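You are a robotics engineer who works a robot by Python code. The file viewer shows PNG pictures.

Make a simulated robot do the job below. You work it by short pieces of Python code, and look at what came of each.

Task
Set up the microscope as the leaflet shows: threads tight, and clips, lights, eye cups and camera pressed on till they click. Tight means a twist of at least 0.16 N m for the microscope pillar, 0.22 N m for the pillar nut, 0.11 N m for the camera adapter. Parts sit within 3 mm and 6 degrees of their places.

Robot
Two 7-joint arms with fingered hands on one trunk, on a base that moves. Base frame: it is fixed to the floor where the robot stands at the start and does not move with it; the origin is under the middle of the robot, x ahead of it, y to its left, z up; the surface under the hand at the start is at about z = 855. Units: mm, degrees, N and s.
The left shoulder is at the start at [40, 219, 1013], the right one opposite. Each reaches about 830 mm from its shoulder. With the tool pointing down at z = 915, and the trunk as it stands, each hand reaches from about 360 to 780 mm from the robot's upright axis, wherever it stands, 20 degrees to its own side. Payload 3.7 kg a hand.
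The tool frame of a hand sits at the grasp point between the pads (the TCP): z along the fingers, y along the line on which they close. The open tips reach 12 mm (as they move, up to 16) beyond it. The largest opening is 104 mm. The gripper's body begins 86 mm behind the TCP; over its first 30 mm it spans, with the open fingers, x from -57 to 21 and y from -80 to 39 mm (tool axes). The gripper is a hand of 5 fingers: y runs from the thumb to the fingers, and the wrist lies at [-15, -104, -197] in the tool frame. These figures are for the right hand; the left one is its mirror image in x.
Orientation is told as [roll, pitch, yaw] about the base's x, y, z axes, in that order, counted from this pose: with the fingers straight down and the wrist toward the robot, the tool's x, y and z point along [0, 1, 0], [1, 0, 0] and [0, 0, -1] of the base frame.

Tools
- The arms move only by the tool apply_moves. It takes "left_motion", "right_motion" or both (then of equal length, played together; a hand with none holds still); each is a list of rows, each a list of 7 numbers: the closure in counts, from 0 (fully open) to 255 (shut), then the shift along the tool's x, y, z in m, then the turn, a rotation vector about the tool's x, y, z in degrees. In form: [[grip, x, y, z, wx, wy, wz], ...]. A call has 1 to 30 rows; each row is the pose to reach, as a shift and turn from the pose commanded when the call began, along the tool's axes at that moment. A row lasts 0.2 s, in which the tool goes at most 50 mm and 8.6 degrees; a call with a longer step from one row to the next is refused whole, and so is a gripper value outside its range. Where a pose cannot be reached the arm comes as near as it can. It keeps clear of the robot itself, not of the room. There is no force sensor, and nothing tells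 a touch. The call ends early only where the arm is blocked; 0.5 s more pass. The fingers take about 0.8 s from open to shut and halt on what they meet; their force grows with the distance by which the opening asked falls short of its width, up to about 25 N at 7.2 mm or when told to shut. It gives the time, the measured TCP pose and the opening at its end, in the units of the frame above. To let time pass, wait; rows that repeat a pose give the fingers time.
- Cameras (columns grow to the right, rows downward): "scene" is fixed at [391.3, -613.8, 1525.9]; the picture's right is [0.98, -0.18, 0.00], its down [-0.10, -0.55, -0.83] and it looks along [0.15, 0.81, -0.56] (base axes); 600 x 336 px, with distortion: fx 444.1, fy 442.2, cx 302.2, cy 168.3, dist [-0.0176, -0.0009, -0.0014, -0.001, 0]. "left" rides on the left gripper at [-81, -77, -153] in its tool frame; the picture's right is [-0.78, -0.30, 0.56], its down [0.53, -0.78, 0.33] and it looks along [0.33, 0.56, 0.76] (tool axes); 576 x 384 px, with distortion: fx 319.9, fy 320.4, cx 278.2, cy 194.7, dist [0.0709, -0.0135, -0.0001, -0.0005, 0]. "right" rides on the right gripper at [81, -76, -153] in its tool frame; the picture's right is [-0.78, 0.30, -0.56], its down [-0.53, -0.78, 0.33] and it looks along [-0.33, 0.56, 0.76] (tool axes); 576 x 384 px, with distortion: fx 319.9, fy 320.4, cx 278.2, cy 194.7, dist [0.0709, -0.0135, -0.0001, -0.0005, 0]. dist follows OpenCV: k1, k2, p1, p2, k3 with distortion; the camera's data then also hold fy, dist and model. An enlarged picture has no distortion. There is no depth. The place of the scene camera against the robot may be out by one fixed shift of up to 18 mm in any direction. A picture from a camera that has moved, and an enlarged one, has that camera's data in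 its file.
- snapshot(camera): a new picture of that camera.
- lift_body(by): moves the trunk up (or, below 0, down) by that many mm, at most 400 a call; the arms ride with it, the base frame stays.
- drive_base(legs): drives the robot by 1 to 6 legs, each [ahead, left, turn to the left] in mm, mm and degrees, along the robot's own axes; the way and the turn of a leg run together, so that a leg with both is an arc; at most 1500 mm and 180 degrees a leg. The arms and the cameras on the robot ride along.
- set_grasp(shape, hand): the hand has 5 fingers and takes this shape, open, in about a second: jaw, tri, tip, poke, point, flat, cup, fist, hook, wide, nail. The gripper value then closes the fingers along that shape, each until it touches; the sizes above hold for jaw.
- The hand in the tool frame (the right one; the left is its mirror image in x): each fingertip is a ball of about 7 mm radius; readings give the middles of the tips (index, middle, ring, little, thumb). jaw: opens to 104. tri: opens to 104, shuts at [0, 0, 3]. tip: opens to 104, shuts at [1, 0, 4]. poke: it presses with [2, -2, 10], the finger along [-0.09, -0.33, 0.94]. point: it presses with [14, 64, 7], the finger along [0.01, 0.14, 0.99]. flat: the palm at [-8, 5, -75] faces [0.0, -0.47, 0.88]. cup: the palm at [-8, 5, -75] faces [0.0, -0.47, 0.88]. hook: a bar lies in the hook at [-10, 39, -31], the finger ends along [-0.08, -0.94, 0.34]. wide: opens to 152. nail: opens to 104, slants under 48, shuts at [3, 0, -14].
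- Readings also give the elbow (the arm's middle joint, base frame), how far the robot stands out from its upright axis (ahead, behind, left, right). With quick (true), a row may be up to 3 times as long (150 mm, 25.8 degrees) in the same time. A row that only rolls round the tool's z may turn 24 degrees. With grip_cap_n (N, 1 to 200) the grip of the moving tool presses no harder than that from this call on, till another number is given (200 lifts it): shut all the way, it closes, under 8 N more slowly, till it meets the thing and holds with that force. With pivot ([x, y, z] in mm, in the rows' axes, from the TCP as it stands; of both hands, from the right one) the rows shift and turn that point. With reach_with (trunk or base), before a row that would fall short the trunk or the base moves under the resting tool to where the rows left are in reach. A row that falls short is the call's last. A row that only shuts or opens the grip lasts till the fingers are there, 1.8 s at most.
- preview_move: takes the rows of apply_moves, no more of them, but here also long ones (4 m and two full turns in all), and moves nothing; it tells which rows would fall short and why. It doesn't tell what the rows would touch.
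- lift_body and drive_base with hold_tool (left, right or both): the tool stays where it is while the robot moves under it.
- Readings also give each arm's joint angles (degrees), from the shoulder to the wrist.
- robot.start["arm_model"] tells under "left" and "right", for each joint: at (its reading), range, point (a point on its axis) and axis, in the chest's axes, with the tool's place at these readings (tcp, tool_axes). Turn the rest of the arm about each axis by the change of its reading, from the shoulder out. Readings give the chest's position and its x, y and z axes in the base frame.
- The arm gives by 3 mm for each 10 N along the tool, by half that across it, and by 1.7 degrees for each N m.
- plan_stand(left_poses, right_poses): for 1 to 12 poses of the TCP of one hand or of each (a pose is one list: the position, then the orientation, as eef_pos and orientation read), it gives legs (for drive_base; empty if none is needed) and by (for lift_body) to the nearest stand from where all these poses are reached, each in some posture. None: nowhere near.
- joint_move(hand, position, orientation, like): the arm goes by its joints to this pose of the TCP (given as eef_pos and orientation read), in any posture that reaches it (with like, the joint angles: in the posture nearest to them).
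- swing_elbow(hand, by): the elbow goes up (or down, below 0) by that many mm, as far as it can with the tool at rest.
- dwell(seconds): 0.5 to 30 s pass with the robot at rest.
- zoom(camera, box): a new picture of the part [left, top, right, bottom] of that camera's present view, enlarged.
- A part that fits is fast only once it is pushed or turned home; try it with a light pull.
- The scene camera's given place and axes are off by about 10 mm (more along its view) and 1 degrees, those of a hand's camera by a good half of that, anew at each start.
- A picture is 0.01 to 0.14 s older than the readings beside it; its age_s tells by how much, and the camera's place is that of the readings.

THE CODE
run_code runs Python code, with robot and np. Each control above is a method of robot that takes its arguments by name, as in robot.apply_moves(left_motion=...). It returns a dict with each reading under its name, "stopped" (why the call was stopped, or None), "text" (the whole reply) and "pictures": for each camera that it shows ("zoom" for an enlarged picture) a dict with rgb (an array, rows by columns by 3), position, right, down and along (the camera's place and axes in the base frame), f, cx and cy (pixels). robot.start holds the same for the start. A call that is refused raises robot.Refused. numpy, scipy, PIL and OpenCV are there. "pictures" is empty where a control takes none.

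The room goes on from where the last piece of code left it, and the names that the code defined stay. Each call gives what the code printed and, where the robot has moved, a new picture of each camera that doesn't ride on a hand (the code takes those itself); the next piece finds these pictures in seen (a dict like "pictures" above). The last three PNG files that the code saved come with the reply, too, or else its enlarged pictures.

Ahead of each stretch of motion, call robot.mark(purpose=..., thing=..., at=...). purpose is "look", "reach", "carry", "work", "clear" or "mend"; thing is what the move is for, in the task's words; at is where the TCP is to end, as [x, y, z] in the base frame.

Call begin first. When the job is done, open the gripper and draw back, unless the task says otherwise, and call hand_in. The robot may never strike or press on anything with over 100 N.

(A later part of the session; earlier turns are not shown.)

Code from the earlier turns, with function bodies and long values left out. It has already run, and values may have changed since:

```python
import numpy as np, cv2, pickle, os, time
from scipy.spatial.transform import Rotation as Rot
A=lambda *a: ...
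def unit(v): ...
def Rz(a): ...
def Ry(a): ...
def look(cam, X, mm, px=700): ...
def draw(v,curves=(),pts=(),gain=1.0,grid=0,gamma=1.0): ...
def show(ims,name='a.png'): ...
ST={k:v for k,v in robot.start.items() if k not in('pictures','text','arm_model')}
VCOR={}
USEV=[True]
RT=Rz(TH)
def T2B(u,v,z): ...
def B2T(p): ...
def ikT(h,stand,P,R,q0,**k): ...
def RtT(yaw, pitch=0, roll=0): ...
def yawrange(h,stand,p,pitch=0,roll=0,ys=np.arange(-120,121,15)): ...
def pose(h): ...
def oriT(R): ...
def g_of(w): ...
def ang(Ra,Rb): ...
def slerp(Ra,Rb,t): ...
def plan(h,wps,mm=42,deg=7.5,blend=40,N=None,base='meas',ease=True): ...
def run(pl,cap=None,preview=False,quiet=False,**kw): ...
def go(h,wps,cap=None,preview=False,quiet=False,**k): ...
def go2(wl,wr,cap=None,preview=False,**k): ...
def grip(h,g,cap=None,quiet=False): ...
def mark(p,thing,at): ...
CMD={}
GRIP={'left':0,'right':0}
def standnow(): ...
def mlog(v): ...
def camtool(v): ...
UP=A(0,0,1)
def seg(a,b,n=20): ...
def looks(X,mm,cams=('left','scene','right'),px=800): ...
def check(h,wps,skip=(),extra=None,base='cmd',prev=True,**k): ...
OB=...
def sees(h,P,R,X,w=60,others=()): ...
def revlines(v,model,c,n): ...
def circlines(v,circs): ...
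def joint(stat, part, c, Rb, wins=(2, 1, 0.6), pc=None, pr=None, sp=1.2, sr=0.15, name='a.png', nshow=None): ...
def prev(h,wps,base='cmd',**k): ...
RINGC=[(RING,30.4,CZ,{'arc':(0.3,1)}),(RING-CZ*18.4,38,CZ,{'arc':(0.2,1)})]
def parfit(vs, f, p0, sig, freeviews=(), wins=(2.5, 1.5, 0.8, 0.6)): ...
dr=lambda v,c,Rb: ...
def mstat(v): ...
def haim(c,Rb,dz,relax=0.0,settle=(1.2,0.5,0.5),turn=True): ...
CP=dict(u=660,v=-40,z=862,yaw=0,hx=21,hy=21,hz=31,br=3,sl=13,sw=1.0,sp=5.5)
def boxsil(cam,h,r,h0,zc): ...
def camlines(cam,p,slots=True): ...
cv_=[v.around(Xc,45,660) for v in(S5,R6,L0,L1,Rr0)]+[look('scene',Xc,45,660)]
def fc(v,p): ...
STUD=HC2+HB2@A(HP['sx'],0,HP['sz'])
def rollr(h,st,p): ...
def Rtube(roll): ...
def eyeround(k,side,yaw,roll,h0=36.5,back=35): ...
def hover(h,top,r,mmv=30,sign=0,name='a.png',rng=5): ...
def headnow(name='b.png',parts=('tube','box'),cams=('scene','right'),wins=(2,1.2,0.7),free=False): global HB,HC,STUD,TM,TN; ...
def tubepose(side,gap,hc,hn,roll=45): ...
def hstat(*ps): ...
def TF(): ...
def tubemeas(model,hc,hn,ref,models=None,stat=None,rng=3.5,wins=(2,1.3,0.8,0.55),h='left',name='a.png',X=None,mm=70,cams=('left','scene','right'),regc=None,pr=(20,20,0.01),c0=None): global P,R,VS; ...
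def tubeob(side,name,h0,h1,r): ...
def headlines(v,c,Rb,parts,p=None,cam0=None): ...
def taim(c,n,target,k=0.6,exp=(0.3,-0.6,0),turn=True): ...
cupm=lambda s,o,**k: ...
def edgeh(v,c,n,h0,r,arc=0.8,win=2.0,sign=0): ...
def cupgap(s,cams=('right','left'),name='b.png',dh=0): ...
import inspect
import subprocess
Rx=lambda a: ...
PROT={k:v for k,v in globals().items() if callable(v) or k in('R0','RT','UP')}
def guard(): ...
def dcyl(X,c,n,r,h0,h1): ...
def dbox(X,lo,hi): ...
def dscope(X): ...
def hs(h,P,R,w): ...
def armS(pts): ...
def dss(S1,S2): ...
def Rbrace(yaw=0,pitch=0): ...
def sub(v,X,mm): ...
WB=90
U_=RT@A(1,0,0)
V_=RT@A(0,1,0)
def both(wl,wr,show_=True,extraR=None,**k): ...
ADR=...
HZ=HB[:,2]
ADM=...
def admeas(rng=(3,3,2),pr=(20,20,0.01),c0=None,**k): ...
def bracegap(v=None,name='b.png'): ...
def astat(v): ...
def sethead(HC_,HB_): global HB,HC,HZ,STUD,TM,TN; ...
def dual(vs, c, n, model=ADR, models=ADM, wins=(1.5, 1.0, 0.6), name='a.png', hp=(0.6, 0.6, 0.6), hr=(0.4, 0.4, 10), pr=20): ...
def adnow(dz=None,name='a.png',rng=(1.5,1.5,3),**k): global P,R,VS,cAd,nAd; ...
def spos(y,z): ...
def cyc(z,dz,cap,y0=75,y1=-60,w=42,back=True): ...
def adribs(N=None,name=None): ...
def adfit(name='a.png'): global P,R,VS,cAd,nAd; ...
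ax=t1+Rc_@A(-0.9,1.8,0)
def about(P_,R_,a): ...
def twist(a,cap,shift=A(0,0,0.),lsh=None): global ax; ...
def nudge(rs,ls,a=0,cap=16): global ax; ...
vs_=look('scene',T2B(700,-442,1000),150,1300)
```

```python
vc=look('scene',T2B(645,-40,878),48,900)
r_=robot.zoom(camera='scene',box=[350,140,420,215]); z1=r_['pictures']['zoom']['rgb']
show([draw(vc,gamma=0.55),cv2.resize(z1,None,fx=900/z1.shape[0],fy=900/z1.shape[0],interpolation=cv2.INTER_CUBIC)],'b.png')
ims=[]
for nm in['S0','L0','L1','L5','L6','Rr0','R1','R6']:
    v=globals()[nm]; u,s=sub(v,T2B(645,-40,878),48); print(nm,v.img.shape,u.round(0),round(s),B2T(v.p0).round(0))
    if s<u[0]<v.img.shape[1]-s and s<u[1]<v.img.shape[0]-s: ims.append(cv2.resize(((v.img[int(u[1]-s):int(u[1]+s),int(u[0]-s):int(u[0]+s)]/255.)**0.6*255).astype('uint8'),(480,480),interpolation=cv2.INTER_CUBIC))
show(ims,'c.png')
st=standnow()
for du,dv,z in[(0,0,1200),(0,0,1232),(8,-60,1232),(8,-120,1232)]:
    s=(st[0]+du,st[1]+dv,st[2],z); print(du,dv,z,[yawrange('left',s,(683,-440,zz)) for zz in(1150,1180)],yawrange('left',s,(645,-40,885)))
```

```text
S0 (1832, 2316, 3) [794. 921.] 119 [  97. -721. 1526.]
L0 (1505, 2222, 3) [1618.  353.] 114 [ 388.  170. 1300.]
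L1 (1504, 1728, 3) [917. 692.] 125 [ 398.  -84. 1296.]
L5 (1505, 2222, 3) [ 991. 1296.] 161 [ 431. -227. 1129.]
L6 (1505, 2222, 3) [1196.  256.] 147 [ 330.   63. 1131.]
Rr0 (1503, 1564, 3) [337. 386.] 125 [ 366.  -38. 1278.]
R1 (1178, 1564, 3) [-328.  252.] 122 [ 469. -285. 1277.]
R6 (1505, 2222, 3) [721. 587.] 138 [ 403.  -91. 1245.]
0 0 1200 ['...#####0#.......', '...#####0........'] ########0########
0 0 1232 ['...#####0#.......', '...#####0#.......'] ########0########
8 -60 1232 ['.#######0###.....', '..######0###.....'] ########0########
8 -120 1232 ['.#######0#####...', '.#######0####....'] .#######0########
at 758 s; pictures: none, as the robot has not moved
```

View /workdir/runs/start0/b.png

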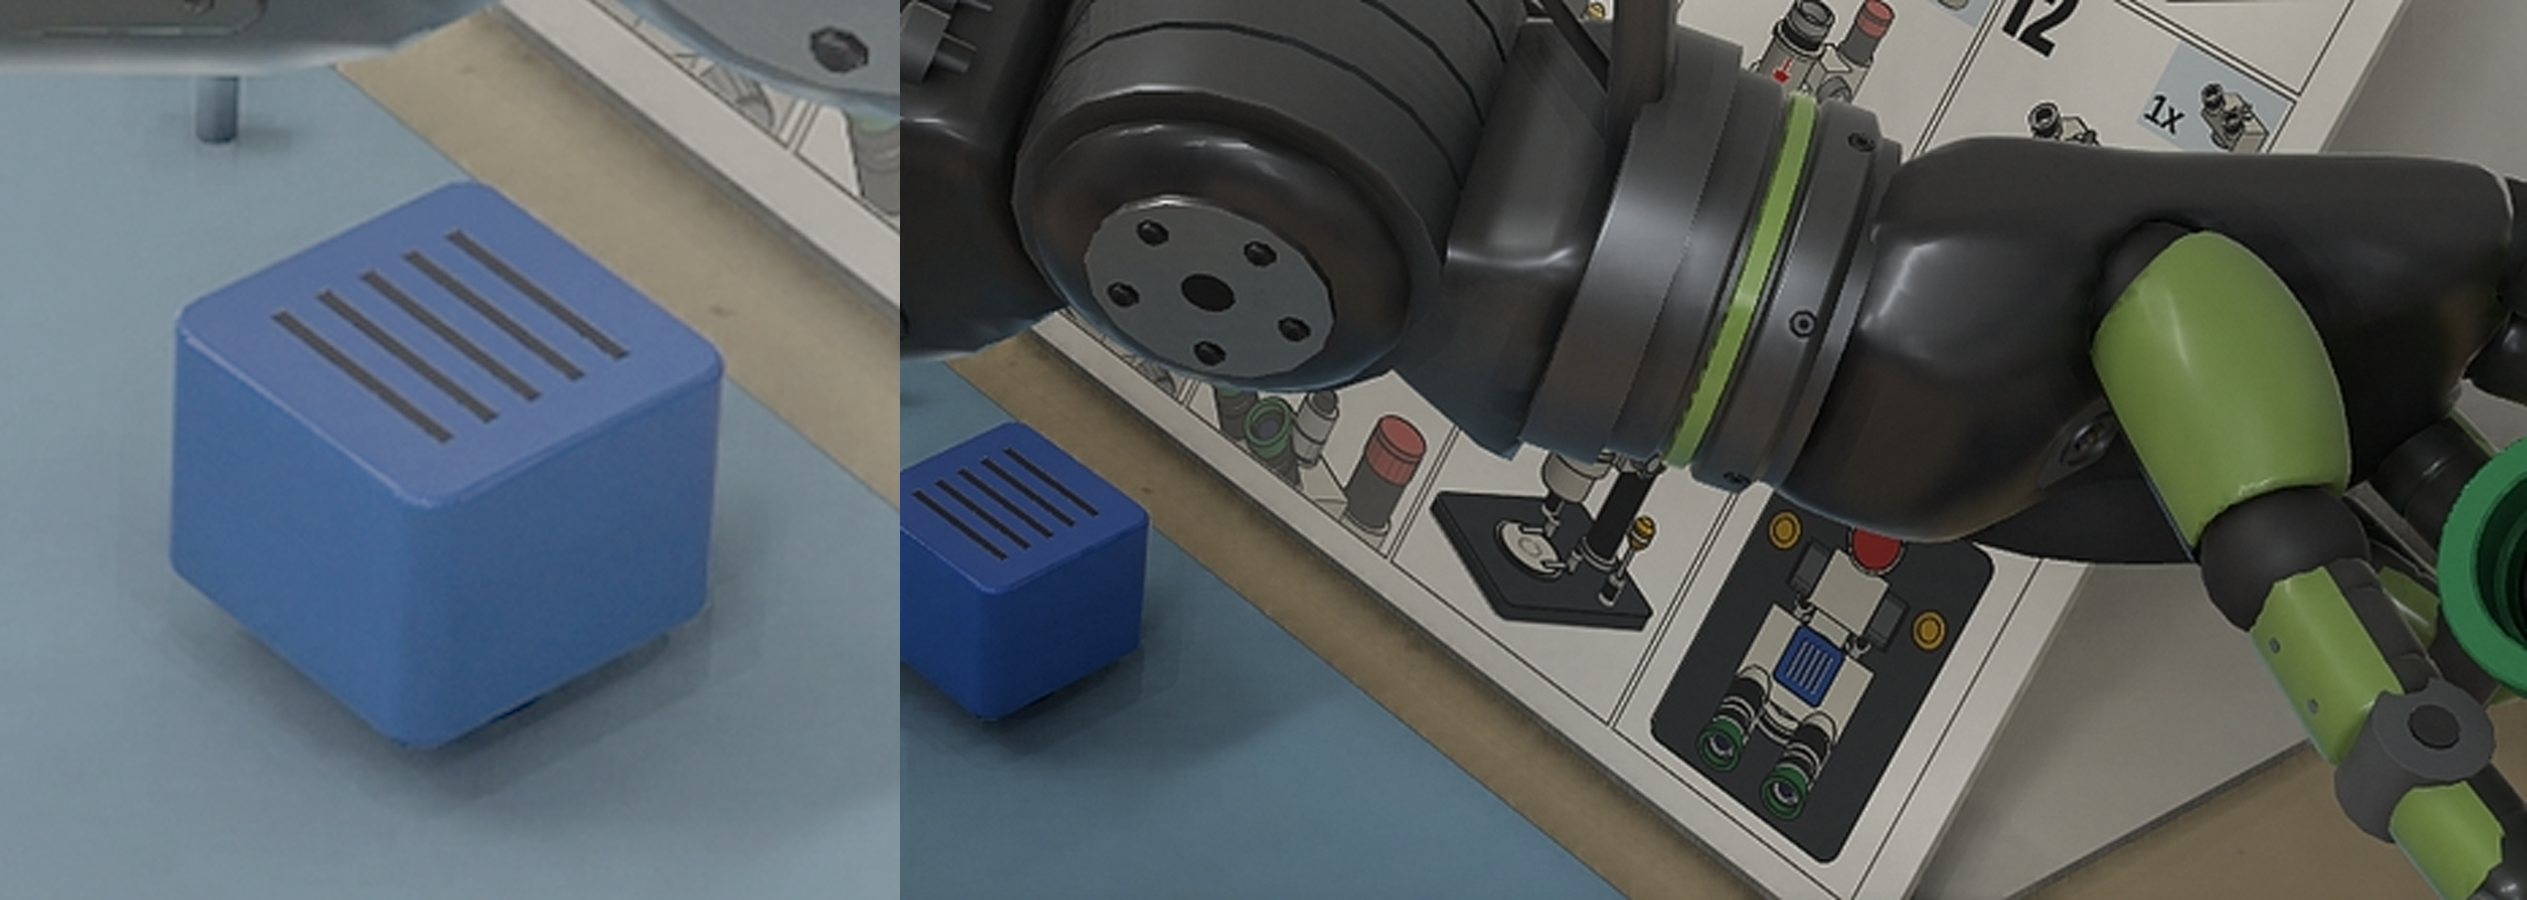

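View /workdir/runs/start0/c.png

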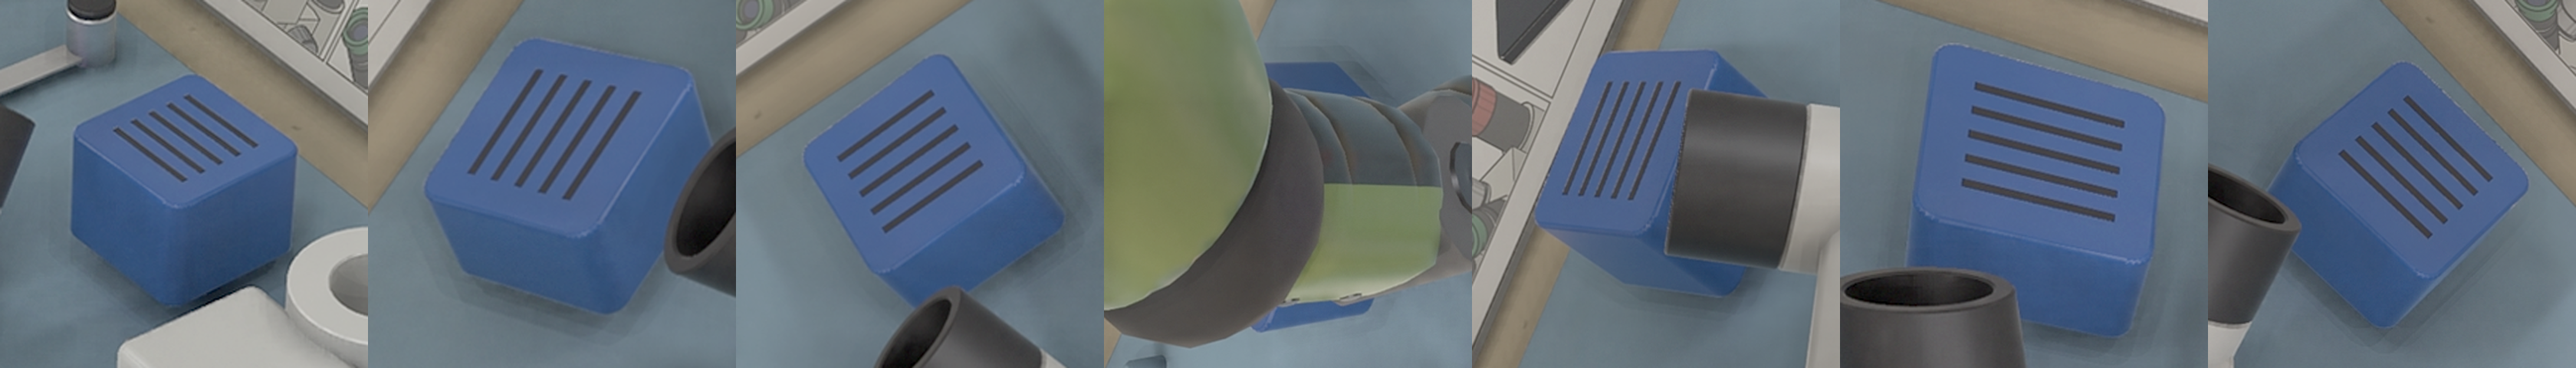

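```python
def subv(v,X,mm):
    u,s=sub(v,X,mm); return v.crop(int(u[0]-s),int(u[1]-s),int(u[0]+s),int(u[1]+s))
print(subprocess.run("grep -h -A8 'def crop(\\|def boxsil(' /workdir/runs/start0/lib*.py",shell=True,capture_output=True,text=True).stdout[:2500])
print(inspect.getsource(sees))
print([(v.cam,v.img.shape) for v in cv_])
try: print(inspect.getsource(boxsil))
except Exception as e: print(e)
```

```text
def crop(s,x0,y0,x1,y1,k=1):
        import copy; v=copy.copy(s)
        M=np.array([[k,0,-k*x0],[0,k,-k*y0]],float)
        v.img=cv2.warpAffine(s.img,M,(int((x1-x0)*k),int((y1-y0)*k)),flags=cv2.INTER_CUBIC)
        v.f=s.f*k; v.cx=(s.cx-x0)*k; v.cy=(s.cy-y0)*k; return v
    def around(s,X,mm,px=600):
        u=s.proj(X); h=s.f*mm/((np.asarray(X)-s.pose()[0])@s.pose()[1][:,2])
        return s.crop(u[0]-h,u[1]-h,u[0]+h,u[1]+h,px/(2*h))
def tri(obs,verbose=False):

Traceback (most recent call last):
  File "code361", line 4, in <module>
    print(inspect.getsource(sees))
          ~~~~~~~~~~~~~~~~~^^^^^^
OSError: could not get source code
at 758 s; pictures: none, as the robot has not moved
```

```python
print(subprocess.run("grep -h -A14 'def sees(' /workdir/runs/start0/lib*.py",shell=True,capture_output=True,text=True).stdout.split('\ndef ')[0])
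Xc=T2B(645,-40,878)
cv_=[vc]+[globals()[nm].around(Xc,42,600) for nm in('L0','L1','R6','Rr0')]
def fc(v,p):
    c=T2B(p['u'],p['v'],p['z']); Rb=RT@Rz(p['yaw']); return [c+pl@Rb.T for pl in camlines(RT.T@(v.p0-Xc),p)]
CP.update(u=645,v=-40,z=863,hz=31,hx=21,hy=21,br=3,sp=5.6,sw=0.9)
show([cv2.resize(draw(v,[np.vstack(fc(v,CP))],gamma=0.6),(600,600)) for v in cv_[:4]],'b.png')
```

```text
at 758 s; pictures: none, as the robot has not moved
```

View /workdir/runs/start0/b.png

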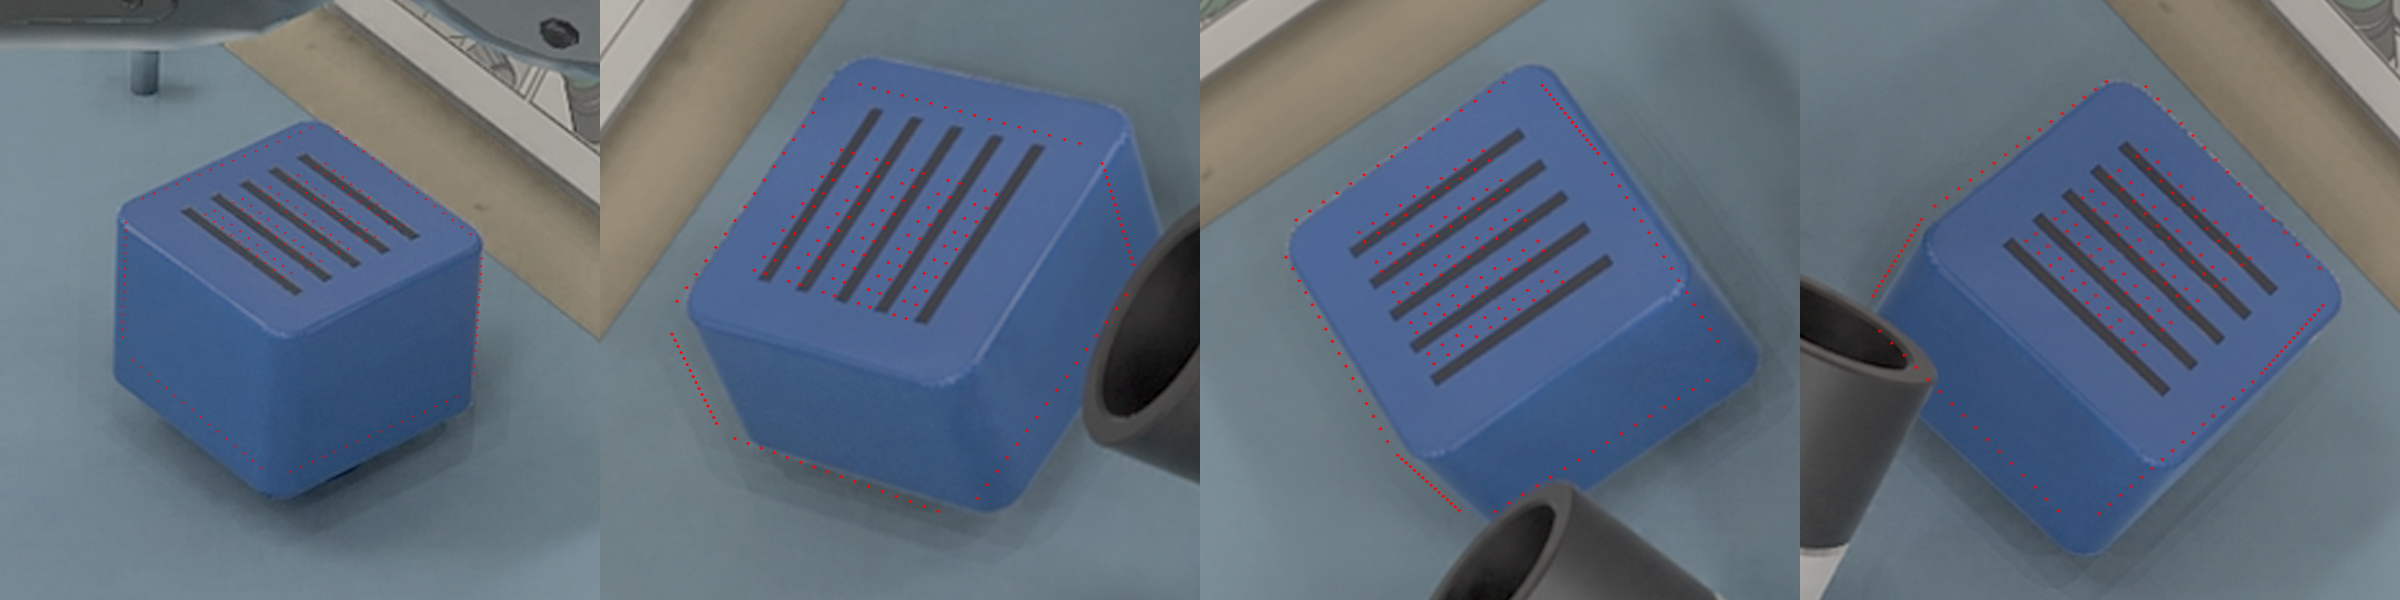

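```python
def ray(v,u):
    p,Rc=v.pose(); return p,unit(Rc@A((u[0]-v.cx)/v.f,(u[1]-v.cy)/v.f,1))
obs=[(cv_[0],A(300,223.5)*cv_[0].img.shape[0]/600),(cv_[1],(299,214.5)),(cv_[2],(279,255.5)),(cv_[3],(343.5,266.5))]
M_=np.zeros((3,3)); b_=np.zeros(3)
for v,u in obs:
    p_,d_=ray(v,u); W=np.eye(3)-np.outer(d_,d_); M_+=W; b_+=W@p_
top_=np.linalg.solve(M_,b_); print(B2T(top_))
def rrect(hx,hy,r,z):
    # sides and corners as (points, outward normals)
    out=[]
    for k,(a,b) in enumerate(((hx,hy),(hy,hx),(hx,hy),(hy,hx))):
        Q=Rz(90*k); t=np.linspace(-1,1,14); out.append((np.c_[a+0*t,t*(b-r),z+0*t]@Q.T,np.tile(Q[:,0],(14,1))))
        t=np.radians(np.linspace(8,82,7)); nn=np.c_[np.cos(t),np.sin(t),0*t]; out.append(((A(a-r,b-r,z)+r*nn)@Q.T,nn@Q.T))
    return out
def camlines(cam,p,slots=True,parts=('top','bot','vert')):
    # origin: middle of the box's underside; slots run along y; cam: rough camera place in this frame
    out=[]; hz=p['hz']; ch=0.4; above=cam[2]>p['hz0']
    for (pt,nn),(pb,_),(p0,_) in zip(rrect(p['hx']-ch,p['hy']-ch,p['br']-ch,hz-ch),rrect(p['hx']-ch,p['hy']-ch,p['br']-ch,ch),rrect(22,22,5,0)):
        f=((cam-p0)*nn).sum(1)/np.linalg.norm(cam-p0,axis=1)
        if 'top' in parts and (f<-0.05).all() and above: out.append(pt)
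        if 'top' in parts and (f>0.05).all() and not above: out.append(pt)
        if 'bot' in parts and (f>0.05).all(): out.append(pb)
    if 'vert' in parts:
        for sx in(-1,1):
            for sy in(-1,1):
                d=cam-A(sx*22,sy*22,0)
                if (d[0]*sx>0)==(d[1]*sy>0): continue
                d=cam-A(sx*17,sy*17,0); nn=unit(A(abs(d[1])*sx,abs(d[0])*sy,0)); e=A(sx*(p['hx']-p['br']),sy*(p['hy']-p['br']),0)+nn*p['br']
                out.append(seg(e+A(0,0,3),e+A(0,0,hz-3),16))
    if slots and cam[2]>p['hz0']+0.3*np.linalg.norm(cam[:2]):
        out+=[seg((k*p['sp']+s*p['sw'],-11,hz+p['sz']),(k*p['sp']+s*p['sw'],11,hz+p['sz']),8) for k in(-2,-1,0,1,2) for s in(-1,1)]
        if slots==2: out+=[seg((k*p['sp']-0.4,s*p['sl'],hz+p['sz']),(k*p['sp']+0.4,s*p['sl'],hz+p['sz']),5) for k in(-2,-1,0,1,2) for s in(-1,1)]
    return out
def fc(v,p):
    c=T2B(p['u'],p['v'],p['z']); Rb=RT@Rz(p['yaw']); return [c+pl@Rb.T for pl in camlines(RT.T@(v.p0-Xc),p,slots=2)]
t_=B2T(top_); CP.update(u=t_[0],v=t_[1],z=t_[2]-34,hz=34,hz0=34,hx=22,hy=22,br=5,sp=6,sw=0.9,sl=14,sz=0.1,yaw=0)
CP=parfit(cv_[:4],fc,CP,dict(u=3,v=3,z=3,yaw=3,hx=2,hy=2,hz=3,br=2,sp=0.5,sw=0.3,sl=2),freeviews=cv_[1:4],wins=(1.3,0.8,0.6))
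show([cv2.resize(draw(v,[np.vstack(fc(v,CP))],gamma=0.6),(600,600)) for v in cv_[:4]],'b.png')
```

```text
[642.15 -42.51 895.89]
{'u': 642.17, 'v': -42.35, 'z': 862.72, 'yaw': 2.72, 'hx': 21.95, 'hy': 21.94, 'hz': 33.01, 'br': 5.36, 'sp': 6.01, 'sw': 0.93, 'sl': 14.0} good 831/902 [[-0.13, 0.34, -0.44, -0.04, 0.01, -0.02], [0.2, -1.0, -1.09, 0.05, 0.02, 0.01], [-1.85, 0.09, 0.88, 0.01, -0.06, 0.04]]
at 758 s; pictures: none, as the robot has not moved
```

View /workdir/runs/start0/b.png

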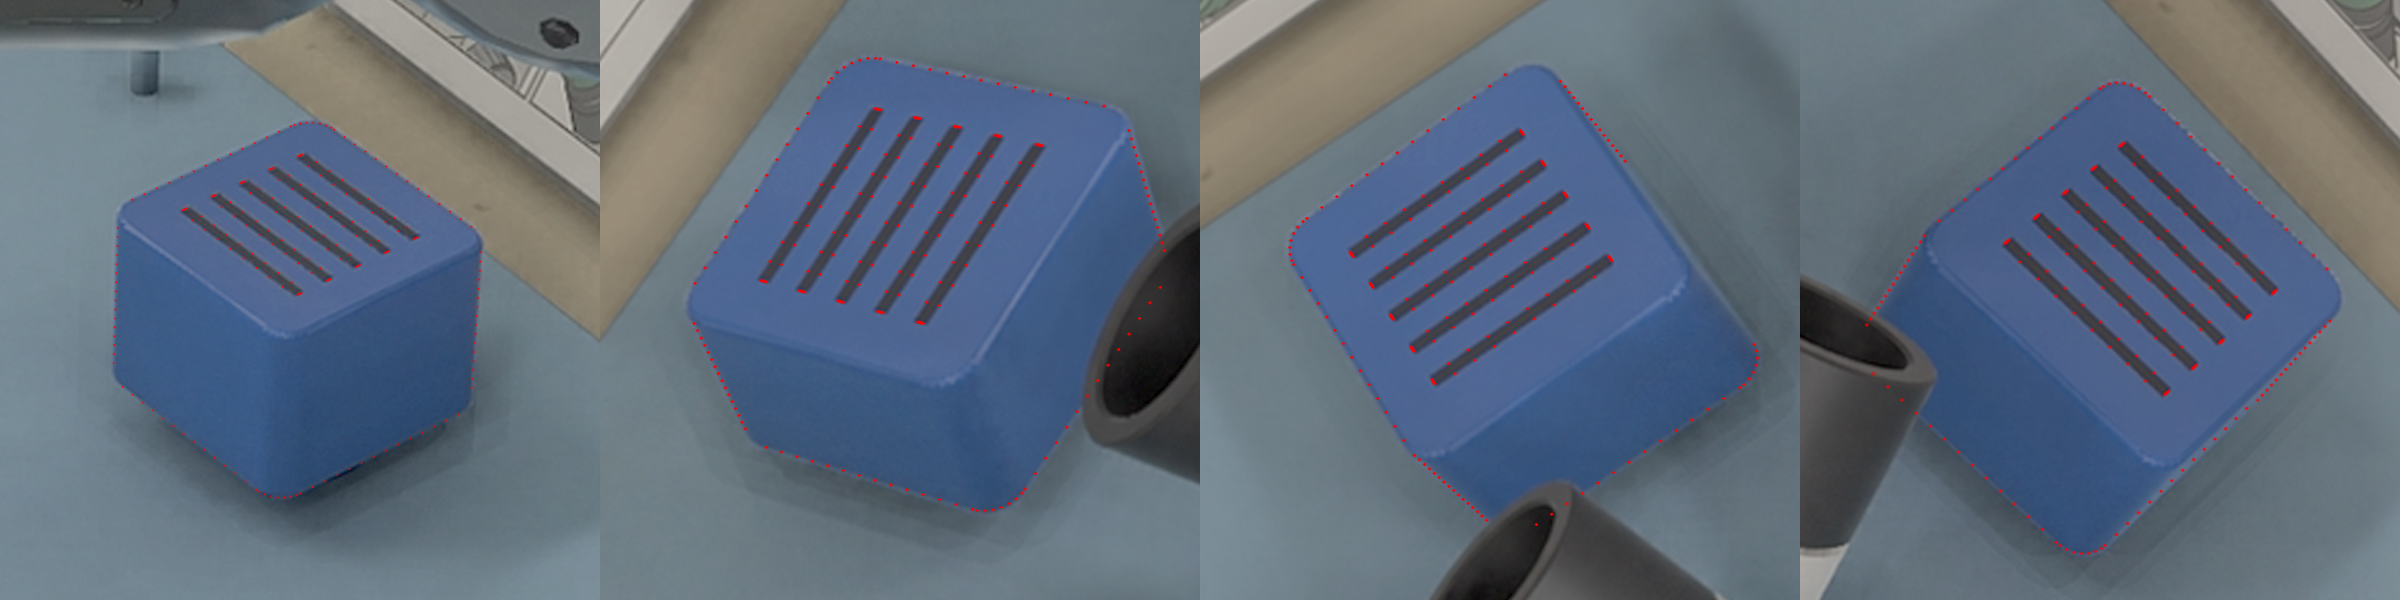

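```python
PEG=STUD+HZ*(39.3-10.25); print(B2T(PEG))
RCm=RtT(CP['yaw']-90); cCam=T2B(CP['u'],CP['v'],CP['z']); PCm=cCam+UP*25
RPl=RtT(0); PPl=PEG+UP*(33.4+4)
qR=A(ST['right_joint angles']); qL=A(ST['left_joint angles']); st=standnow()
qLp,e,ptsL=ikT('left',st,PPl,RPl,A(98,14,-82,84,65,-83,60.),it=100,pull=3); print(qLp.round(0),e); SL=np.vstack([hs('left',PPl,RPl,60),armS(ptsL)])
sc_=vc.p0; res=[]
for u in(620,660,700):
  for v_ in(-540,-570):
    for z in(1060,1090,1120):
      for yaw in(35,55,75):
        for pit in(20,35,50):
          for rol in(0,15,30):
            P_,R_=T2B(u,v_,z),RtT(yaw,pit,rol); cp,o=sees('right',P_,R_,[PEG,PEG+UP*42,PEG-UP*42],w=44)
            if not all(25<a<550 and 20<b<365 and g>8 for a,b,L,g in o): continue
            d=cp-B2T(PEG); el=np.degrees(np.arctan2(d[2],np.hypot(d[0],d[1]))); az=np.degrees(np.arctan2(-d[1],-d[0]))
            if el>20 or az<48: continue
            q,e,pts=ikT('right',st,P_,R_,qR,it=50,pull=3)
            if e>1: continue
            S=np.vstack([hs('right',P_,R_,44),armS(pts)]); D=dscope(S[:,:3]); m=min(float((x-S[:,3]).min()) for x in D.values())
            L=np.linalg.norm(PEG-sc_); dd=(PEG-sc_)/L; t=np.clip((S[:,:3]-sc_)@dd,0,L); gs=(np.linalg.norm(sc_+t[:,None]*dd-S[:,:3],axis=1)-S[:,3]).min()
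            res.append((round(ang(R_,CMD['right'][1])),u,v_,z,yaw,pit,rol,'az',round(az),'el',round(el),o[0],'clr',round(m),round(dss(S,SL).min()),round(gs),q.round(0)))
res=[r_ for r_ in res if r_[13]>20 and r_[14]>25 and r_[15]>40]; res.sort(key=lambda r:r[0]+2*r[10]-0.7*r[8])
for r_ in res[:12]: print(r_)
```

```text
[ 682.   -441.05 1129.41]
[106. -16. -79.  47.  64. -88.  61.] 0.011450170246866873
(51, 700, -570, 1060, 55, 50, 0, 'az', 57, 'el', -7, (211, 72, 262, 63), 'clr', 49, 103, 107, array([ 35.,  35.,   2.,  76., 106., -69., -62.]))
(59, 700, -570, 1060, 75, 50, 0, 'az', 69, 'el', -6, (247, 104, 288, 43), 'clr', 49, 98, 106, array([ 55.,  31.,  -2.,  45., 108., -96., -77.]))
(55, 700, -570, 1060, 55, 50, 15, 'az', 65, 'el', -4, (211, 97, 278, 59), 'clr', 50, 105, 110, array([ 47.,  33.,  -0.,  57., 110., -86., -63.]))
(47, 700, -570, 1060, 75, 35, 0, 'az', 69, 'el', 2, (272, 74, 271, 43), 'clr', 43, 88, 98, array([ 60.,  37., -20.,  50., 109., -92., -72.]))
(59, 660, -570, 1060, 75, 50, 0, 'az', 62, 'el', -6, (279, 131, 305, 21), 'clr', 49, 107, 99, array([ 44.,  36.,  -2.,  62., 116., -91., -71.]))
(62, 700, -540, 1060, 55, 50, 30, 'az', 72, 'el', -4, (229, 122, 264, 46), 'clr', 22, 80, 85, array([  59.,   25.,    3.,   36.,  103., -100.,  -63.]))
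(51, 660, -570, 1060, 55, 50, 0, 'az', 50, 'el', -6, (243, 101, 286, 46), 'clr', 49, 110, 99, array([ 26.,  39.,   5.,  87., 110., -66., -58.]))
(62, 700, -570, 1060, 55, 50, 30, 'az', 74, 'el', -3, (218, 121, 292, 51), 'clr', 52, 107, 112, array([  65.,   26.,    8.,   23.,   95., -106.,  -70.]))
(56, 700, -570, 1060, 35, 50, 30, 'az', 62, 'el', -4, (171, 104, 270, 63), 'clr', 54, 110, 115, array([ 39.,  32.,   5.,  66., 108., -76., -51.]))
(37, 660, -570, 1060, 55, 35, 0, 'az', 50, 'el', 2, (267, 70, 269, 46), 'clr', 45, 99, 91, array([ 36.,  52., -13.,  88., 108., -63., -49.]))
(55, 660, -570, 1060, 55, 50, 15, 'az', 58, 'el', -4, (248, 118, 297, 38), 'clr', 50, 111, 103, array([ 37.,  36.,   2.,  70., 114., -82., -58.]))
(56, 700, -540, 1060, 35, 50, 30, 'az', 59, 'el', -4, (192, 108, 244, 60), 'clr', 24, 85, 89, array([ 37.,  30.,   3.,  72., 107., -72., -48.]))
at 758 s; pictures: none, as the robot has not moved
```

```python
POB,ROB=T2B(690,-566,1080),RtT(68,35,0)
print(sees('right',POB,ROB,[PEG,PEG+UP*50,PEG-UP*42],w=44))
PR0,RR0=CMD['right']; PL0,RL0=CMD['left']
wr=[(PR0+UP*42,RR0,g_of(44)),(T2B(684,-500,1160),RtT(50,8),g_of(44)),(T2B(688,-555,1115),RtT(62,26),g_of(44)),(POB,ROB,g_of(44))]
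wl=[(PL0-U_*1.1,RL0,g_of(WB))]
u_,v_,_=B2T(PEG); OB['adap']=(u_,v_,14.5,1088,1130)
both(wl,wr,blend=20); print(prev('right',wr))
```

```text
(array([ 559., -675., 1161.]), [(254, 93, 265, 44), (294, 38, 264, 45), (223, 134, 274, 44)])
9 rows; 27 [((-4.8, 26, 5), 'l:box'), ((6.9, 1, 0), 'r:adap'), ((11.6, 0, 0), 'r:colR'), ((12.6, 0, 0), 'l:tubeL'), ((12.7, 0, 0), 'r:tubeR'), ((13.8, 0, 0), 'l:colL'), ((20.3, 0, 8), 'l:knobL'), ((21.2, 24, 8), 'l:objb'), ((21.4, 0, 0), 'r:box'), ((22.9, 25, 4), 'l:adap'), ((24.9, 0, 8), 'l:carB'), ((25.7, 0, 4, 4), 'hands')]
8 every row is in reach
at 758 s; pictures: scene
```

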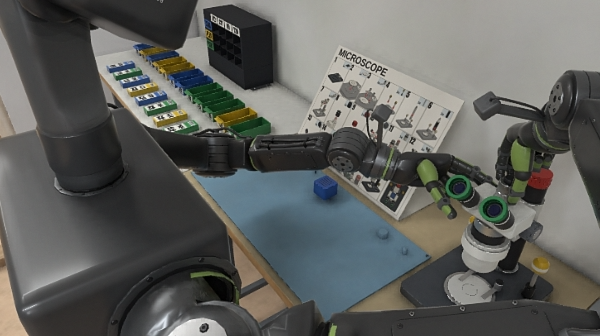

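```python
mark('clear','camera adapter',PR0+UP*42)
go2(wl,[(PR0+UP*42,RR0,g_of(44))],base='cmd',mm=14)
adfit(); adribs(N=18)
```

```text
left T [ 658.29 -400.63 1070.5 ] [-75.    -0.3    0.05] w 89.7 q [ 53.  22. -58.  99.  40. -32.  97.] elb [ 398.   32. 1026.] t 760.0
   off from aim (table axes) [0.89 0.7  1.46] [ 0.   -0.3   0.05]
right T [ 682.83 -441.87 1155.1 ] [ 0.1   0.   42.75] w 43.8 q [112.  40. -95.  82. 106. -65.  -0.] elb [ 388. -703. 1289.] t 760.0
   off from aim (table axes) [ 0.63 -0.06 -0.38] [ 0.07  0.07 -0.25]
   lH 106/143 lP 116/184 sH 130/187 sP 134/206 rH 158/213 rP 167/240
head: spigot [-0.78  1.73  0.46] turn [ 0.27 -0.24 -0.06] | part from stud top [0.08 0.13] -10.19 tilt [-0.85 -0.09]
in hand [-0.65  0.61 64.98] give [-0.71  1.53 -0.52] [ 0.63 -0.06 -0.38]
tips in head frame [[-36.0, -34.6, 25.6], [-35.8, -39.6, 8.2], [68.9, -37.3, 16.9]] gap to back [ 0.  -0.2] give [2.14 1.58 0.08] [0.89 0.7  1.46]
ribs [(18, np.float64(0.34), np.float64(19.4)), (18, np.float64(0.25), np.float64(14.6))]
at 760 s; pictures: scene
```

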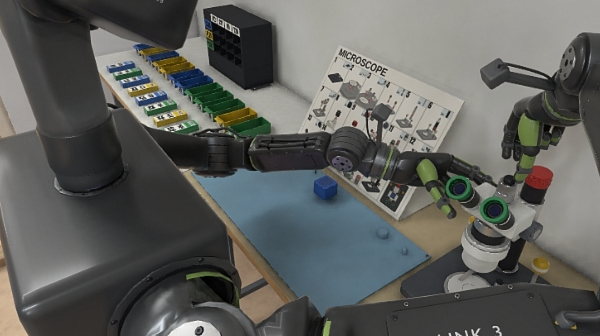

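```python
PL0,RL0=CMD['left']; PR0,RR0=CMD['right']
PCm=cCam+UP*25-RCm@A(0,-0.5,0)
wl=[(PL0+U_*9,RL0,g_of(WB)),(PL0+U_*9-RL0[:,2]*55,RL0,g_of(WB)),(T2B(635,-200,1030),slerp(RL0,RCm,0.5),g_of(76)),(PCm+UP*62-V_*25,slerp(RL0,RCm,0.93),g_of(62)),(PCm+UP*33,RCm,g_of(62))]
wr=[(T2B(684,-500,1160),RtT(50,8),g_of(44)),(T2B(688,-555,1115),RtT(62,26),g_of(44)),(POB,ROB,g_of(44))]
OB['cam']=(642.2,-42.4,28,854,896)
both(wl,wr,blend=25); check('left',wl,blend=25); print(prev('right',wr))
print([B2T(p[0]).round(0).tolist() for p in plan('left',wl,base='cmd',blend=25)[1]][:6])
```

```text
18 rows; 54 [((1.7, 0, 5), 'l:box'), ((8.4, 0, 0), 'l:tubeL'), ((8.6, 0, 0), 'l:colL'), ((14.3, 53, 0), 'l:cam'), ((16.1, 2, 4), 'r:adap'), ((18.7, 0, 8), 'l:knobL'), ((23.5, 0, 8), 'l:carB'), ((60.7, 0, 5, 4), 'hands')]
Traceback (most recent call last):
  File "code367", line 6, in <module>
    both(wl,wr,blend=25); check('left',wl,blend=25); print(prev('right',wr))
                          ~~~~~^^^^^^^^^^^^^^^^^^^^
TypeError: dcyl() missing 4 required positional arguments: 'n', 'r', 'h0', and 'h1'
at 760 s; pictures: none, as the robot has not moved
```

```python
src_=inspect.getsource(dscope).replace('dcyl','dcy2').replace('dbox','dbo2'); s2=inspect.getsource(both).replace('dcyl','dcy2')
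dcy2,dbo2=dcyl,dbox
exec(src_); exec(s2)
print([k for k in PROT if callable(PROT[k]) and globals().get(k) is not PROT[k]])
for k in('dcyl','dbox'):
    if k in PROT: globals()[k]=PROT[k]
check('left',wl,blend=25); print(prev('right',wr))
print([B2T(p[0]).round(0).tolist() for p in plan('left',wl,base='cmd',blend=25)[1]][:6])
```

```text
['dcyl', 'fc', 'spos', 'camlines']
 clearance left 29 rows: [('tbL', (-2.0, 0, 0)), ('hdA', (-1.9, 0, 4)), ('cam', (14.3, 28, 0)), ('eyL0', (15.2, 1, 0)), ('knobL', (18.9, 0, 8)), ('carB', (24.2, 0, 8))]
  18 every row is in reach
8 every row is in reach
[[666.0, -386.0, 1073.0], [665.0, -347.0, 1079.0], [661.0, -322.0, 1074.0], [657.0, -303.0, 1067.0], [653.0, -284.0, 1060.0], [649.0, -264.0, 1053.0]]
at 760 s; pictures: scene
```

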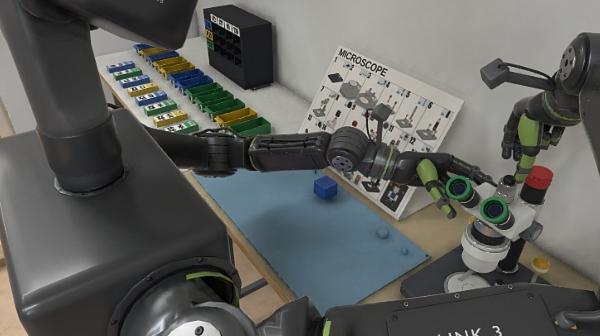

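```python
bl,pl_=plan('left',wl,base='cmd',blend=25); pl_=[(PL0+U_*4,RL0,g_of(WB)),(PL0+U_*7-RL0[:,2]*4,RL0,g_of(WB))]+pl_
br_,pr_=plan('right',wr,base='cmd',blend=25,N=len(pl_)-2); pr_=[(PR0,RR0,g_of(44))]*2+pr_
mark('reach','camera',PCm+UP*33)
run({'left':(bl,pl_),'right':(br_,pr_)})
def campart(slots=2,parts=('top','bot','vert')):
    return lambda v,c,Rb: camlines(Rb.T@(v.p0-c),CP,slots=slots,parts=parts)
def caminhand(c0,Rb0,wins=(3,2,1.2,0.6),name='a.png',pc=None,pr=None):
    v=look('left',c0+Rb0[:,2]*20,48,900); mlog(v); USEV[0]=True; VCOR[v.key]=np.zeros(6)
    c,Rb=joint([],[(v,campart())],c0,Rb0,wins=wins,sp=1e-3,sr=1e-4,name=name,pc=pc,pr=pr); VCOR.pop(v.key,None); Pq,Rq=camtool(v)
    print('at',B2T(c),'turn',Rot.from_matrix(RT.T@Rb).as_rotvec(degrees=True),'in hand',Rq.T@(c-Pq),np.round(Rq.T@Rb,3).tolist()); return c,Rb,Rq.T@(c-Pq),Rq.T@Rb
c,Rb,hcK,hRK=caminhand(cCam,RT@Rz(CP['yaw']),pr=(0.05,0.05,5))
```

```text
left T [642.49 -39.02 919.9 ] [ -0.1    0.1  -87.35] w 64.0 q [ 65.  46. -61.  70. 105. -80. -70.] elb [ 370.  144. 1109.] t 764.4
   off from aim (table axes) [ 0.3   3.83 -0.82] [ 0.1   0.1  -0.07]
right T [ 688.41 -564.02 1079.4 ] [  0.   -35.1   68.05] w 43.8 q [ 75.  57. -67.  66. 146. -65. -74.] elb [ 334. -769. 1159.] t 764.4
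   off from aim (table axes) [-1.59  1.98 -0.6 ] [ 0.09 -0.04  0.05]
   lP 230/232 [('left', [-0.0, -0.0, 0.0, 0.0, -0.0, 0.0])]
at [640.59 -40.17 862.63] turn [0.01 0.01 2.83] in hand [-1.    1.38 56.89] [[1.0, -0.006, -0.003], [-0.006, -1.0, -0.001], [-0.003, 0.001, -1.0]]
at 764 s; pictures: scene, a.png
```

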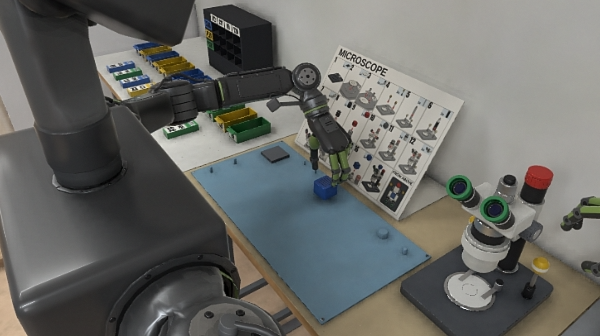

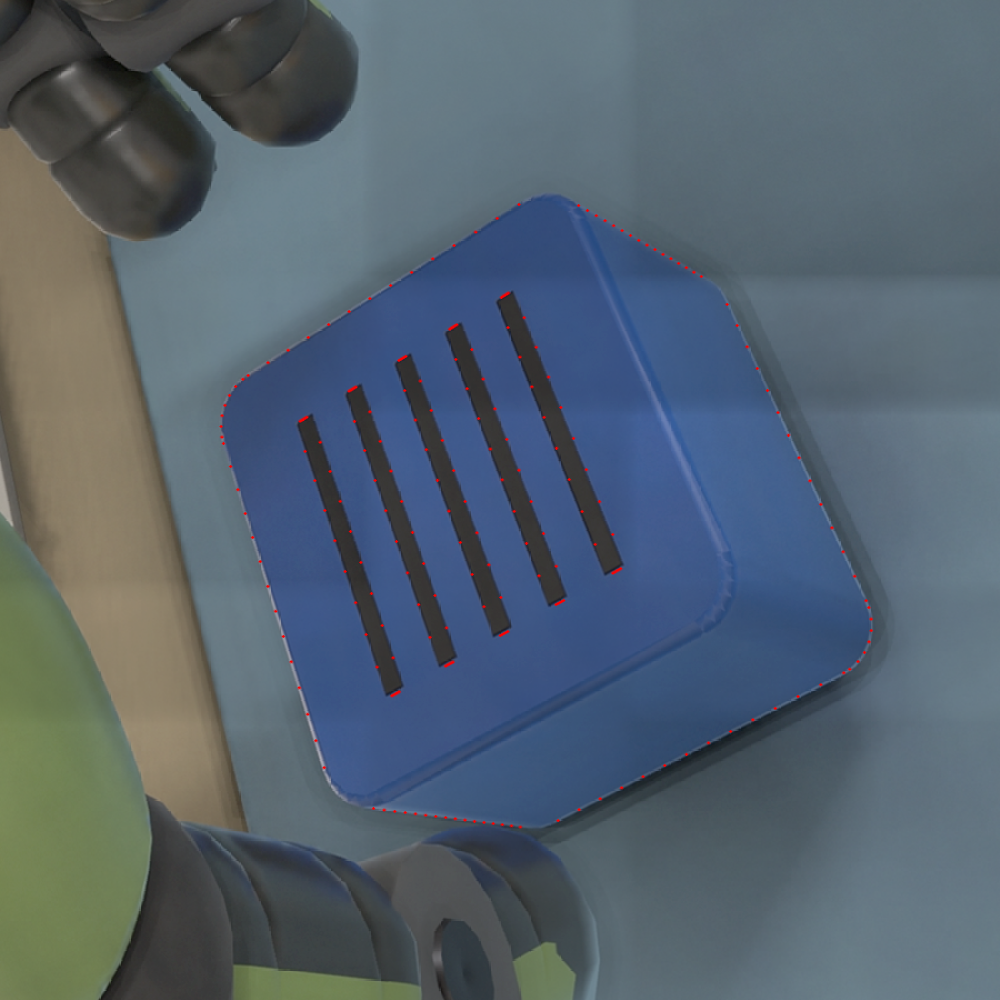

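```python
Pg=PCm+RT@A(-1.3,0.6,0)
mark('reach','camera',Pg)
go('left',[(Pg,RCm)],base='cmd',mm=13)
c,Rb,hcK,hRK=caminhand(c,Rb,pr=(0.05,0.05,5)); print(ST['left_fingertips'])
```

```text
left T [642.53 -40.36 888.7 ] [ -0.3   -0.1  -87.35] w 64.0 q [ 62.  45. -61.  68. 104. -78. -73.] elb [ 367.  138. 1093.] t 765.6
   off from aim (table axes) [1.64 1.89 0.98] [-0.11  0.29 -0.07]
   lP 227/229 [('left', [0.0, -0.0, -0.0, 0.0, -0.0, 0.0])]
at [642.73 -41.26 862.79] turn [0.02 0.02 2.75] in hand [-0.13  0.75 23.5 ] [[1.0, -0.003, -0.004], [-0.003, -1.0, -0.0], [-0.004, 0.0, -1.0]]
[[-8.1, 37.9, 4.5], [9.7, 37.8, 4.4], [25.2, -7.0, -56.4], [37.3, -8.5, -61.5], [-0.1, -39.2, 3.0]]
at 766 s; pictures: scene, a.png
```

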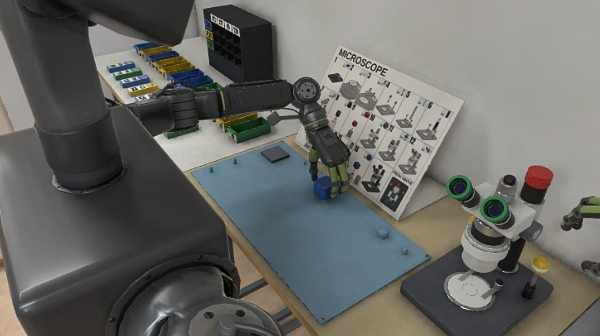

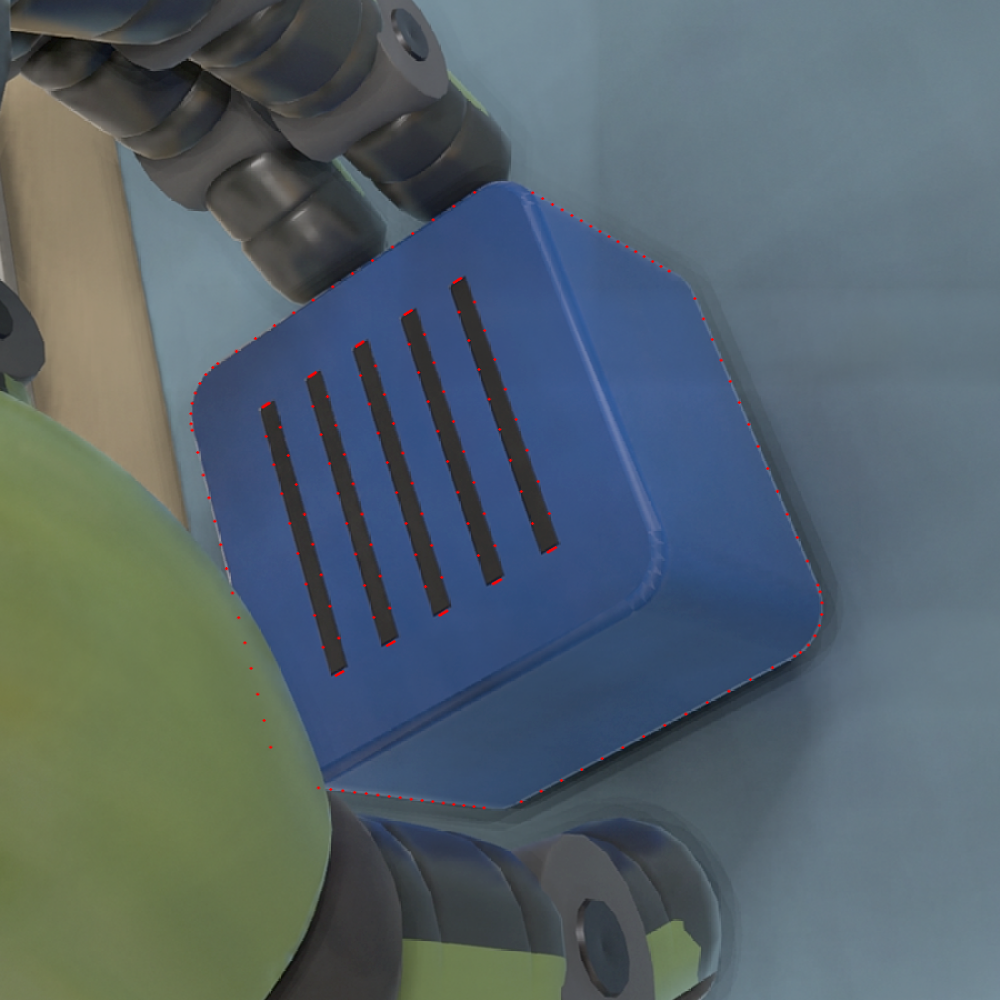

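```python
grip('left',255,cap=20); OB.pop('cam',None)
c,Rb,hcK,hRK=caminhand(c,Rb)
RK=RT@Rz(90)   # slots (part y) along u
CH=8.4
Rpl=RK@hRK.T; Ppl=PEG+UP*(CH+8)-Rpl@hcK; print(B2T(Ppl),oriT(Rpl))
PL0,RL0=CMD['left']
wl=[(PL0+UP*50,RL0),(T2B(625,-170,1090),RtT(-58)),(T2B(650,-320,1205),RtT(-25)),(Ppl+UP*30+V_*22,slerp(RtT(-25),Rpl,0.85)),(Ppl+UP*12,Rpl),(Ppl,Rpl)]
exK=np.array([[sx*12,sy*12,z,14.] for sx in(-1,1) for sy in(-1,1) for z in(3,18)])
check('left',wl,extra=exK); both(wl,None)
```

```text
left T [642.76 -40.35 888.8 ] [ -0.3   -0.1  -87.35] w 37.2 q [ 62.  45. -61.  68. 104. -78. -73.] elb [ 367.  138. 1093.] t 767.1
   tips [[-8.7, 24.7, 4.0], [8.4, 24.8, 3.8], [25.2, -8.0, -57.6], [35.9, -8.0, -63.8], [0.5, -28.8, 3.0]]
   lP 202/215 [('left', [-0.0, -0.0, 0.0, 0.0, 0.0, -0.0])]
at [641.96 -38.29 862.29] turn [0.01 0.53 3.1 ] in hand [-0.96 -2.23 24.06] [[1.0, -0.009, 0.005], [-0.009, -1.0, -0.0], [0.005, -0.0, -1.0]]
[ 684.25 -440.23 1169.88] [ 0.28  0.   -0.54]
 clearance left 40 rows: [('adap', (7.8, 39, 'held')), ('table', (9.9, 0, 'held'))]
  16 every row is in reach
16 rows; 48 [((79.8, 47, 4, 10), 'hands')]
at 767 s; pictures: scene, a.png
```

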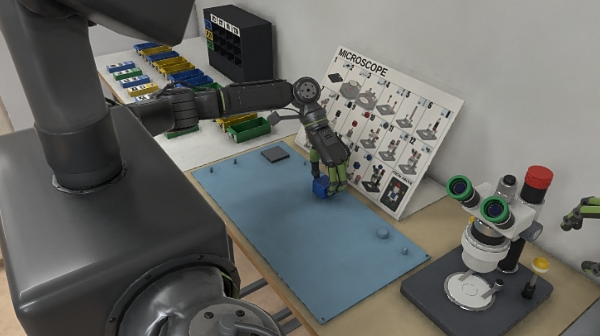

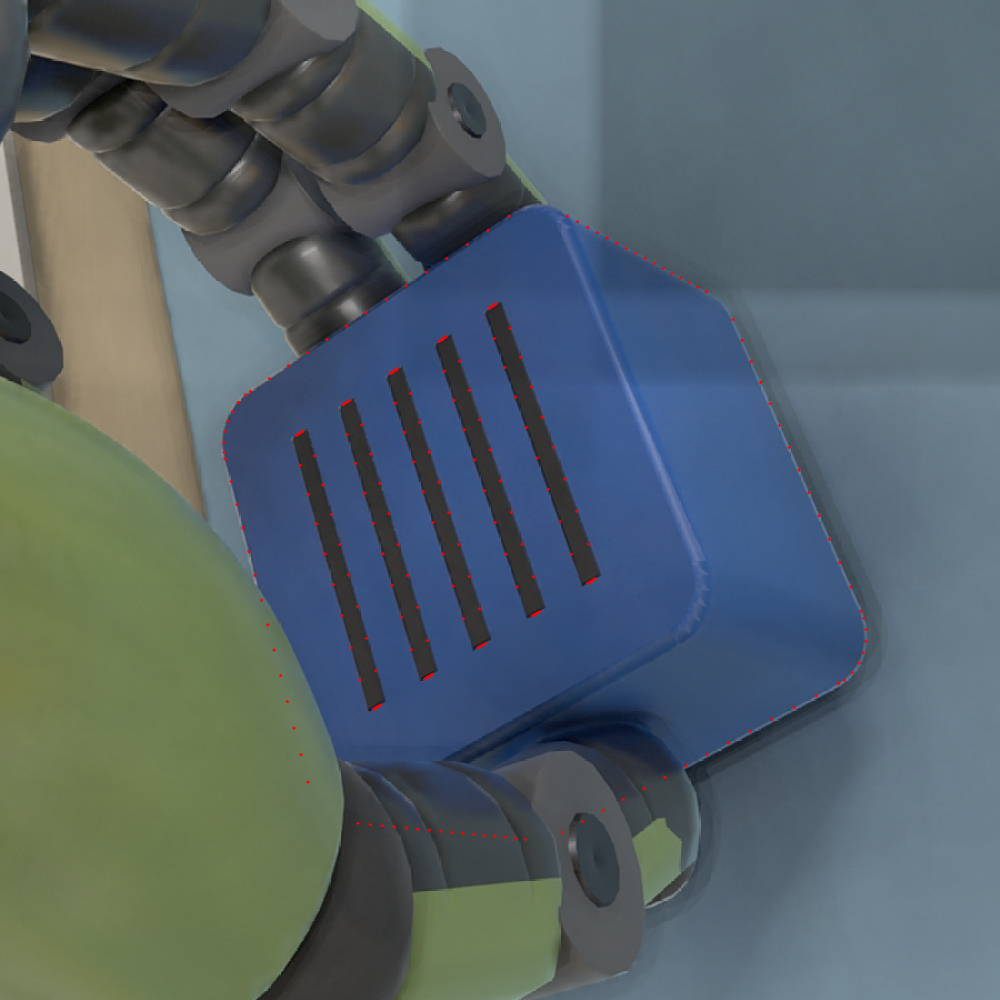

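```python
mark('carry','camera',Ppl)
go('left',wl,base='cmd')
Pm,Rm=pose('left'); c0=Pm+Rm@hcK; Rb0=Rm@hRK
VS=looks(PEG+UP*5,62,('left','scene','right'),1100)
cAd=STUD-HZ*10.25
show([cv2.resize(draw(v,[np.vstack(astat(v)),np.vstack(revlines(v,ADM.get(v.cam,ADR),cAd,HZ)),np.vstack([c0+p@Rb0.T for p in campart()(v,c0,Rb0)])],gamma=0.7),(850,850),interpolation=cv2.INTER_AREA) for v in VS],'b.png')
```

```text
left T [ 685.77 -435.52 1170.9 ] [ 0.3  -0.3  -0.75] w 34.3 q [110. -14. -86.  48.  72. -85.  61.] elb [ 435. -171. 1301.] t 771.5
   off from aim (table axes) [1.52 4.71 1.02] [ 0.01 -0.3  -0.21]
at 771 s; pictures: scene
```

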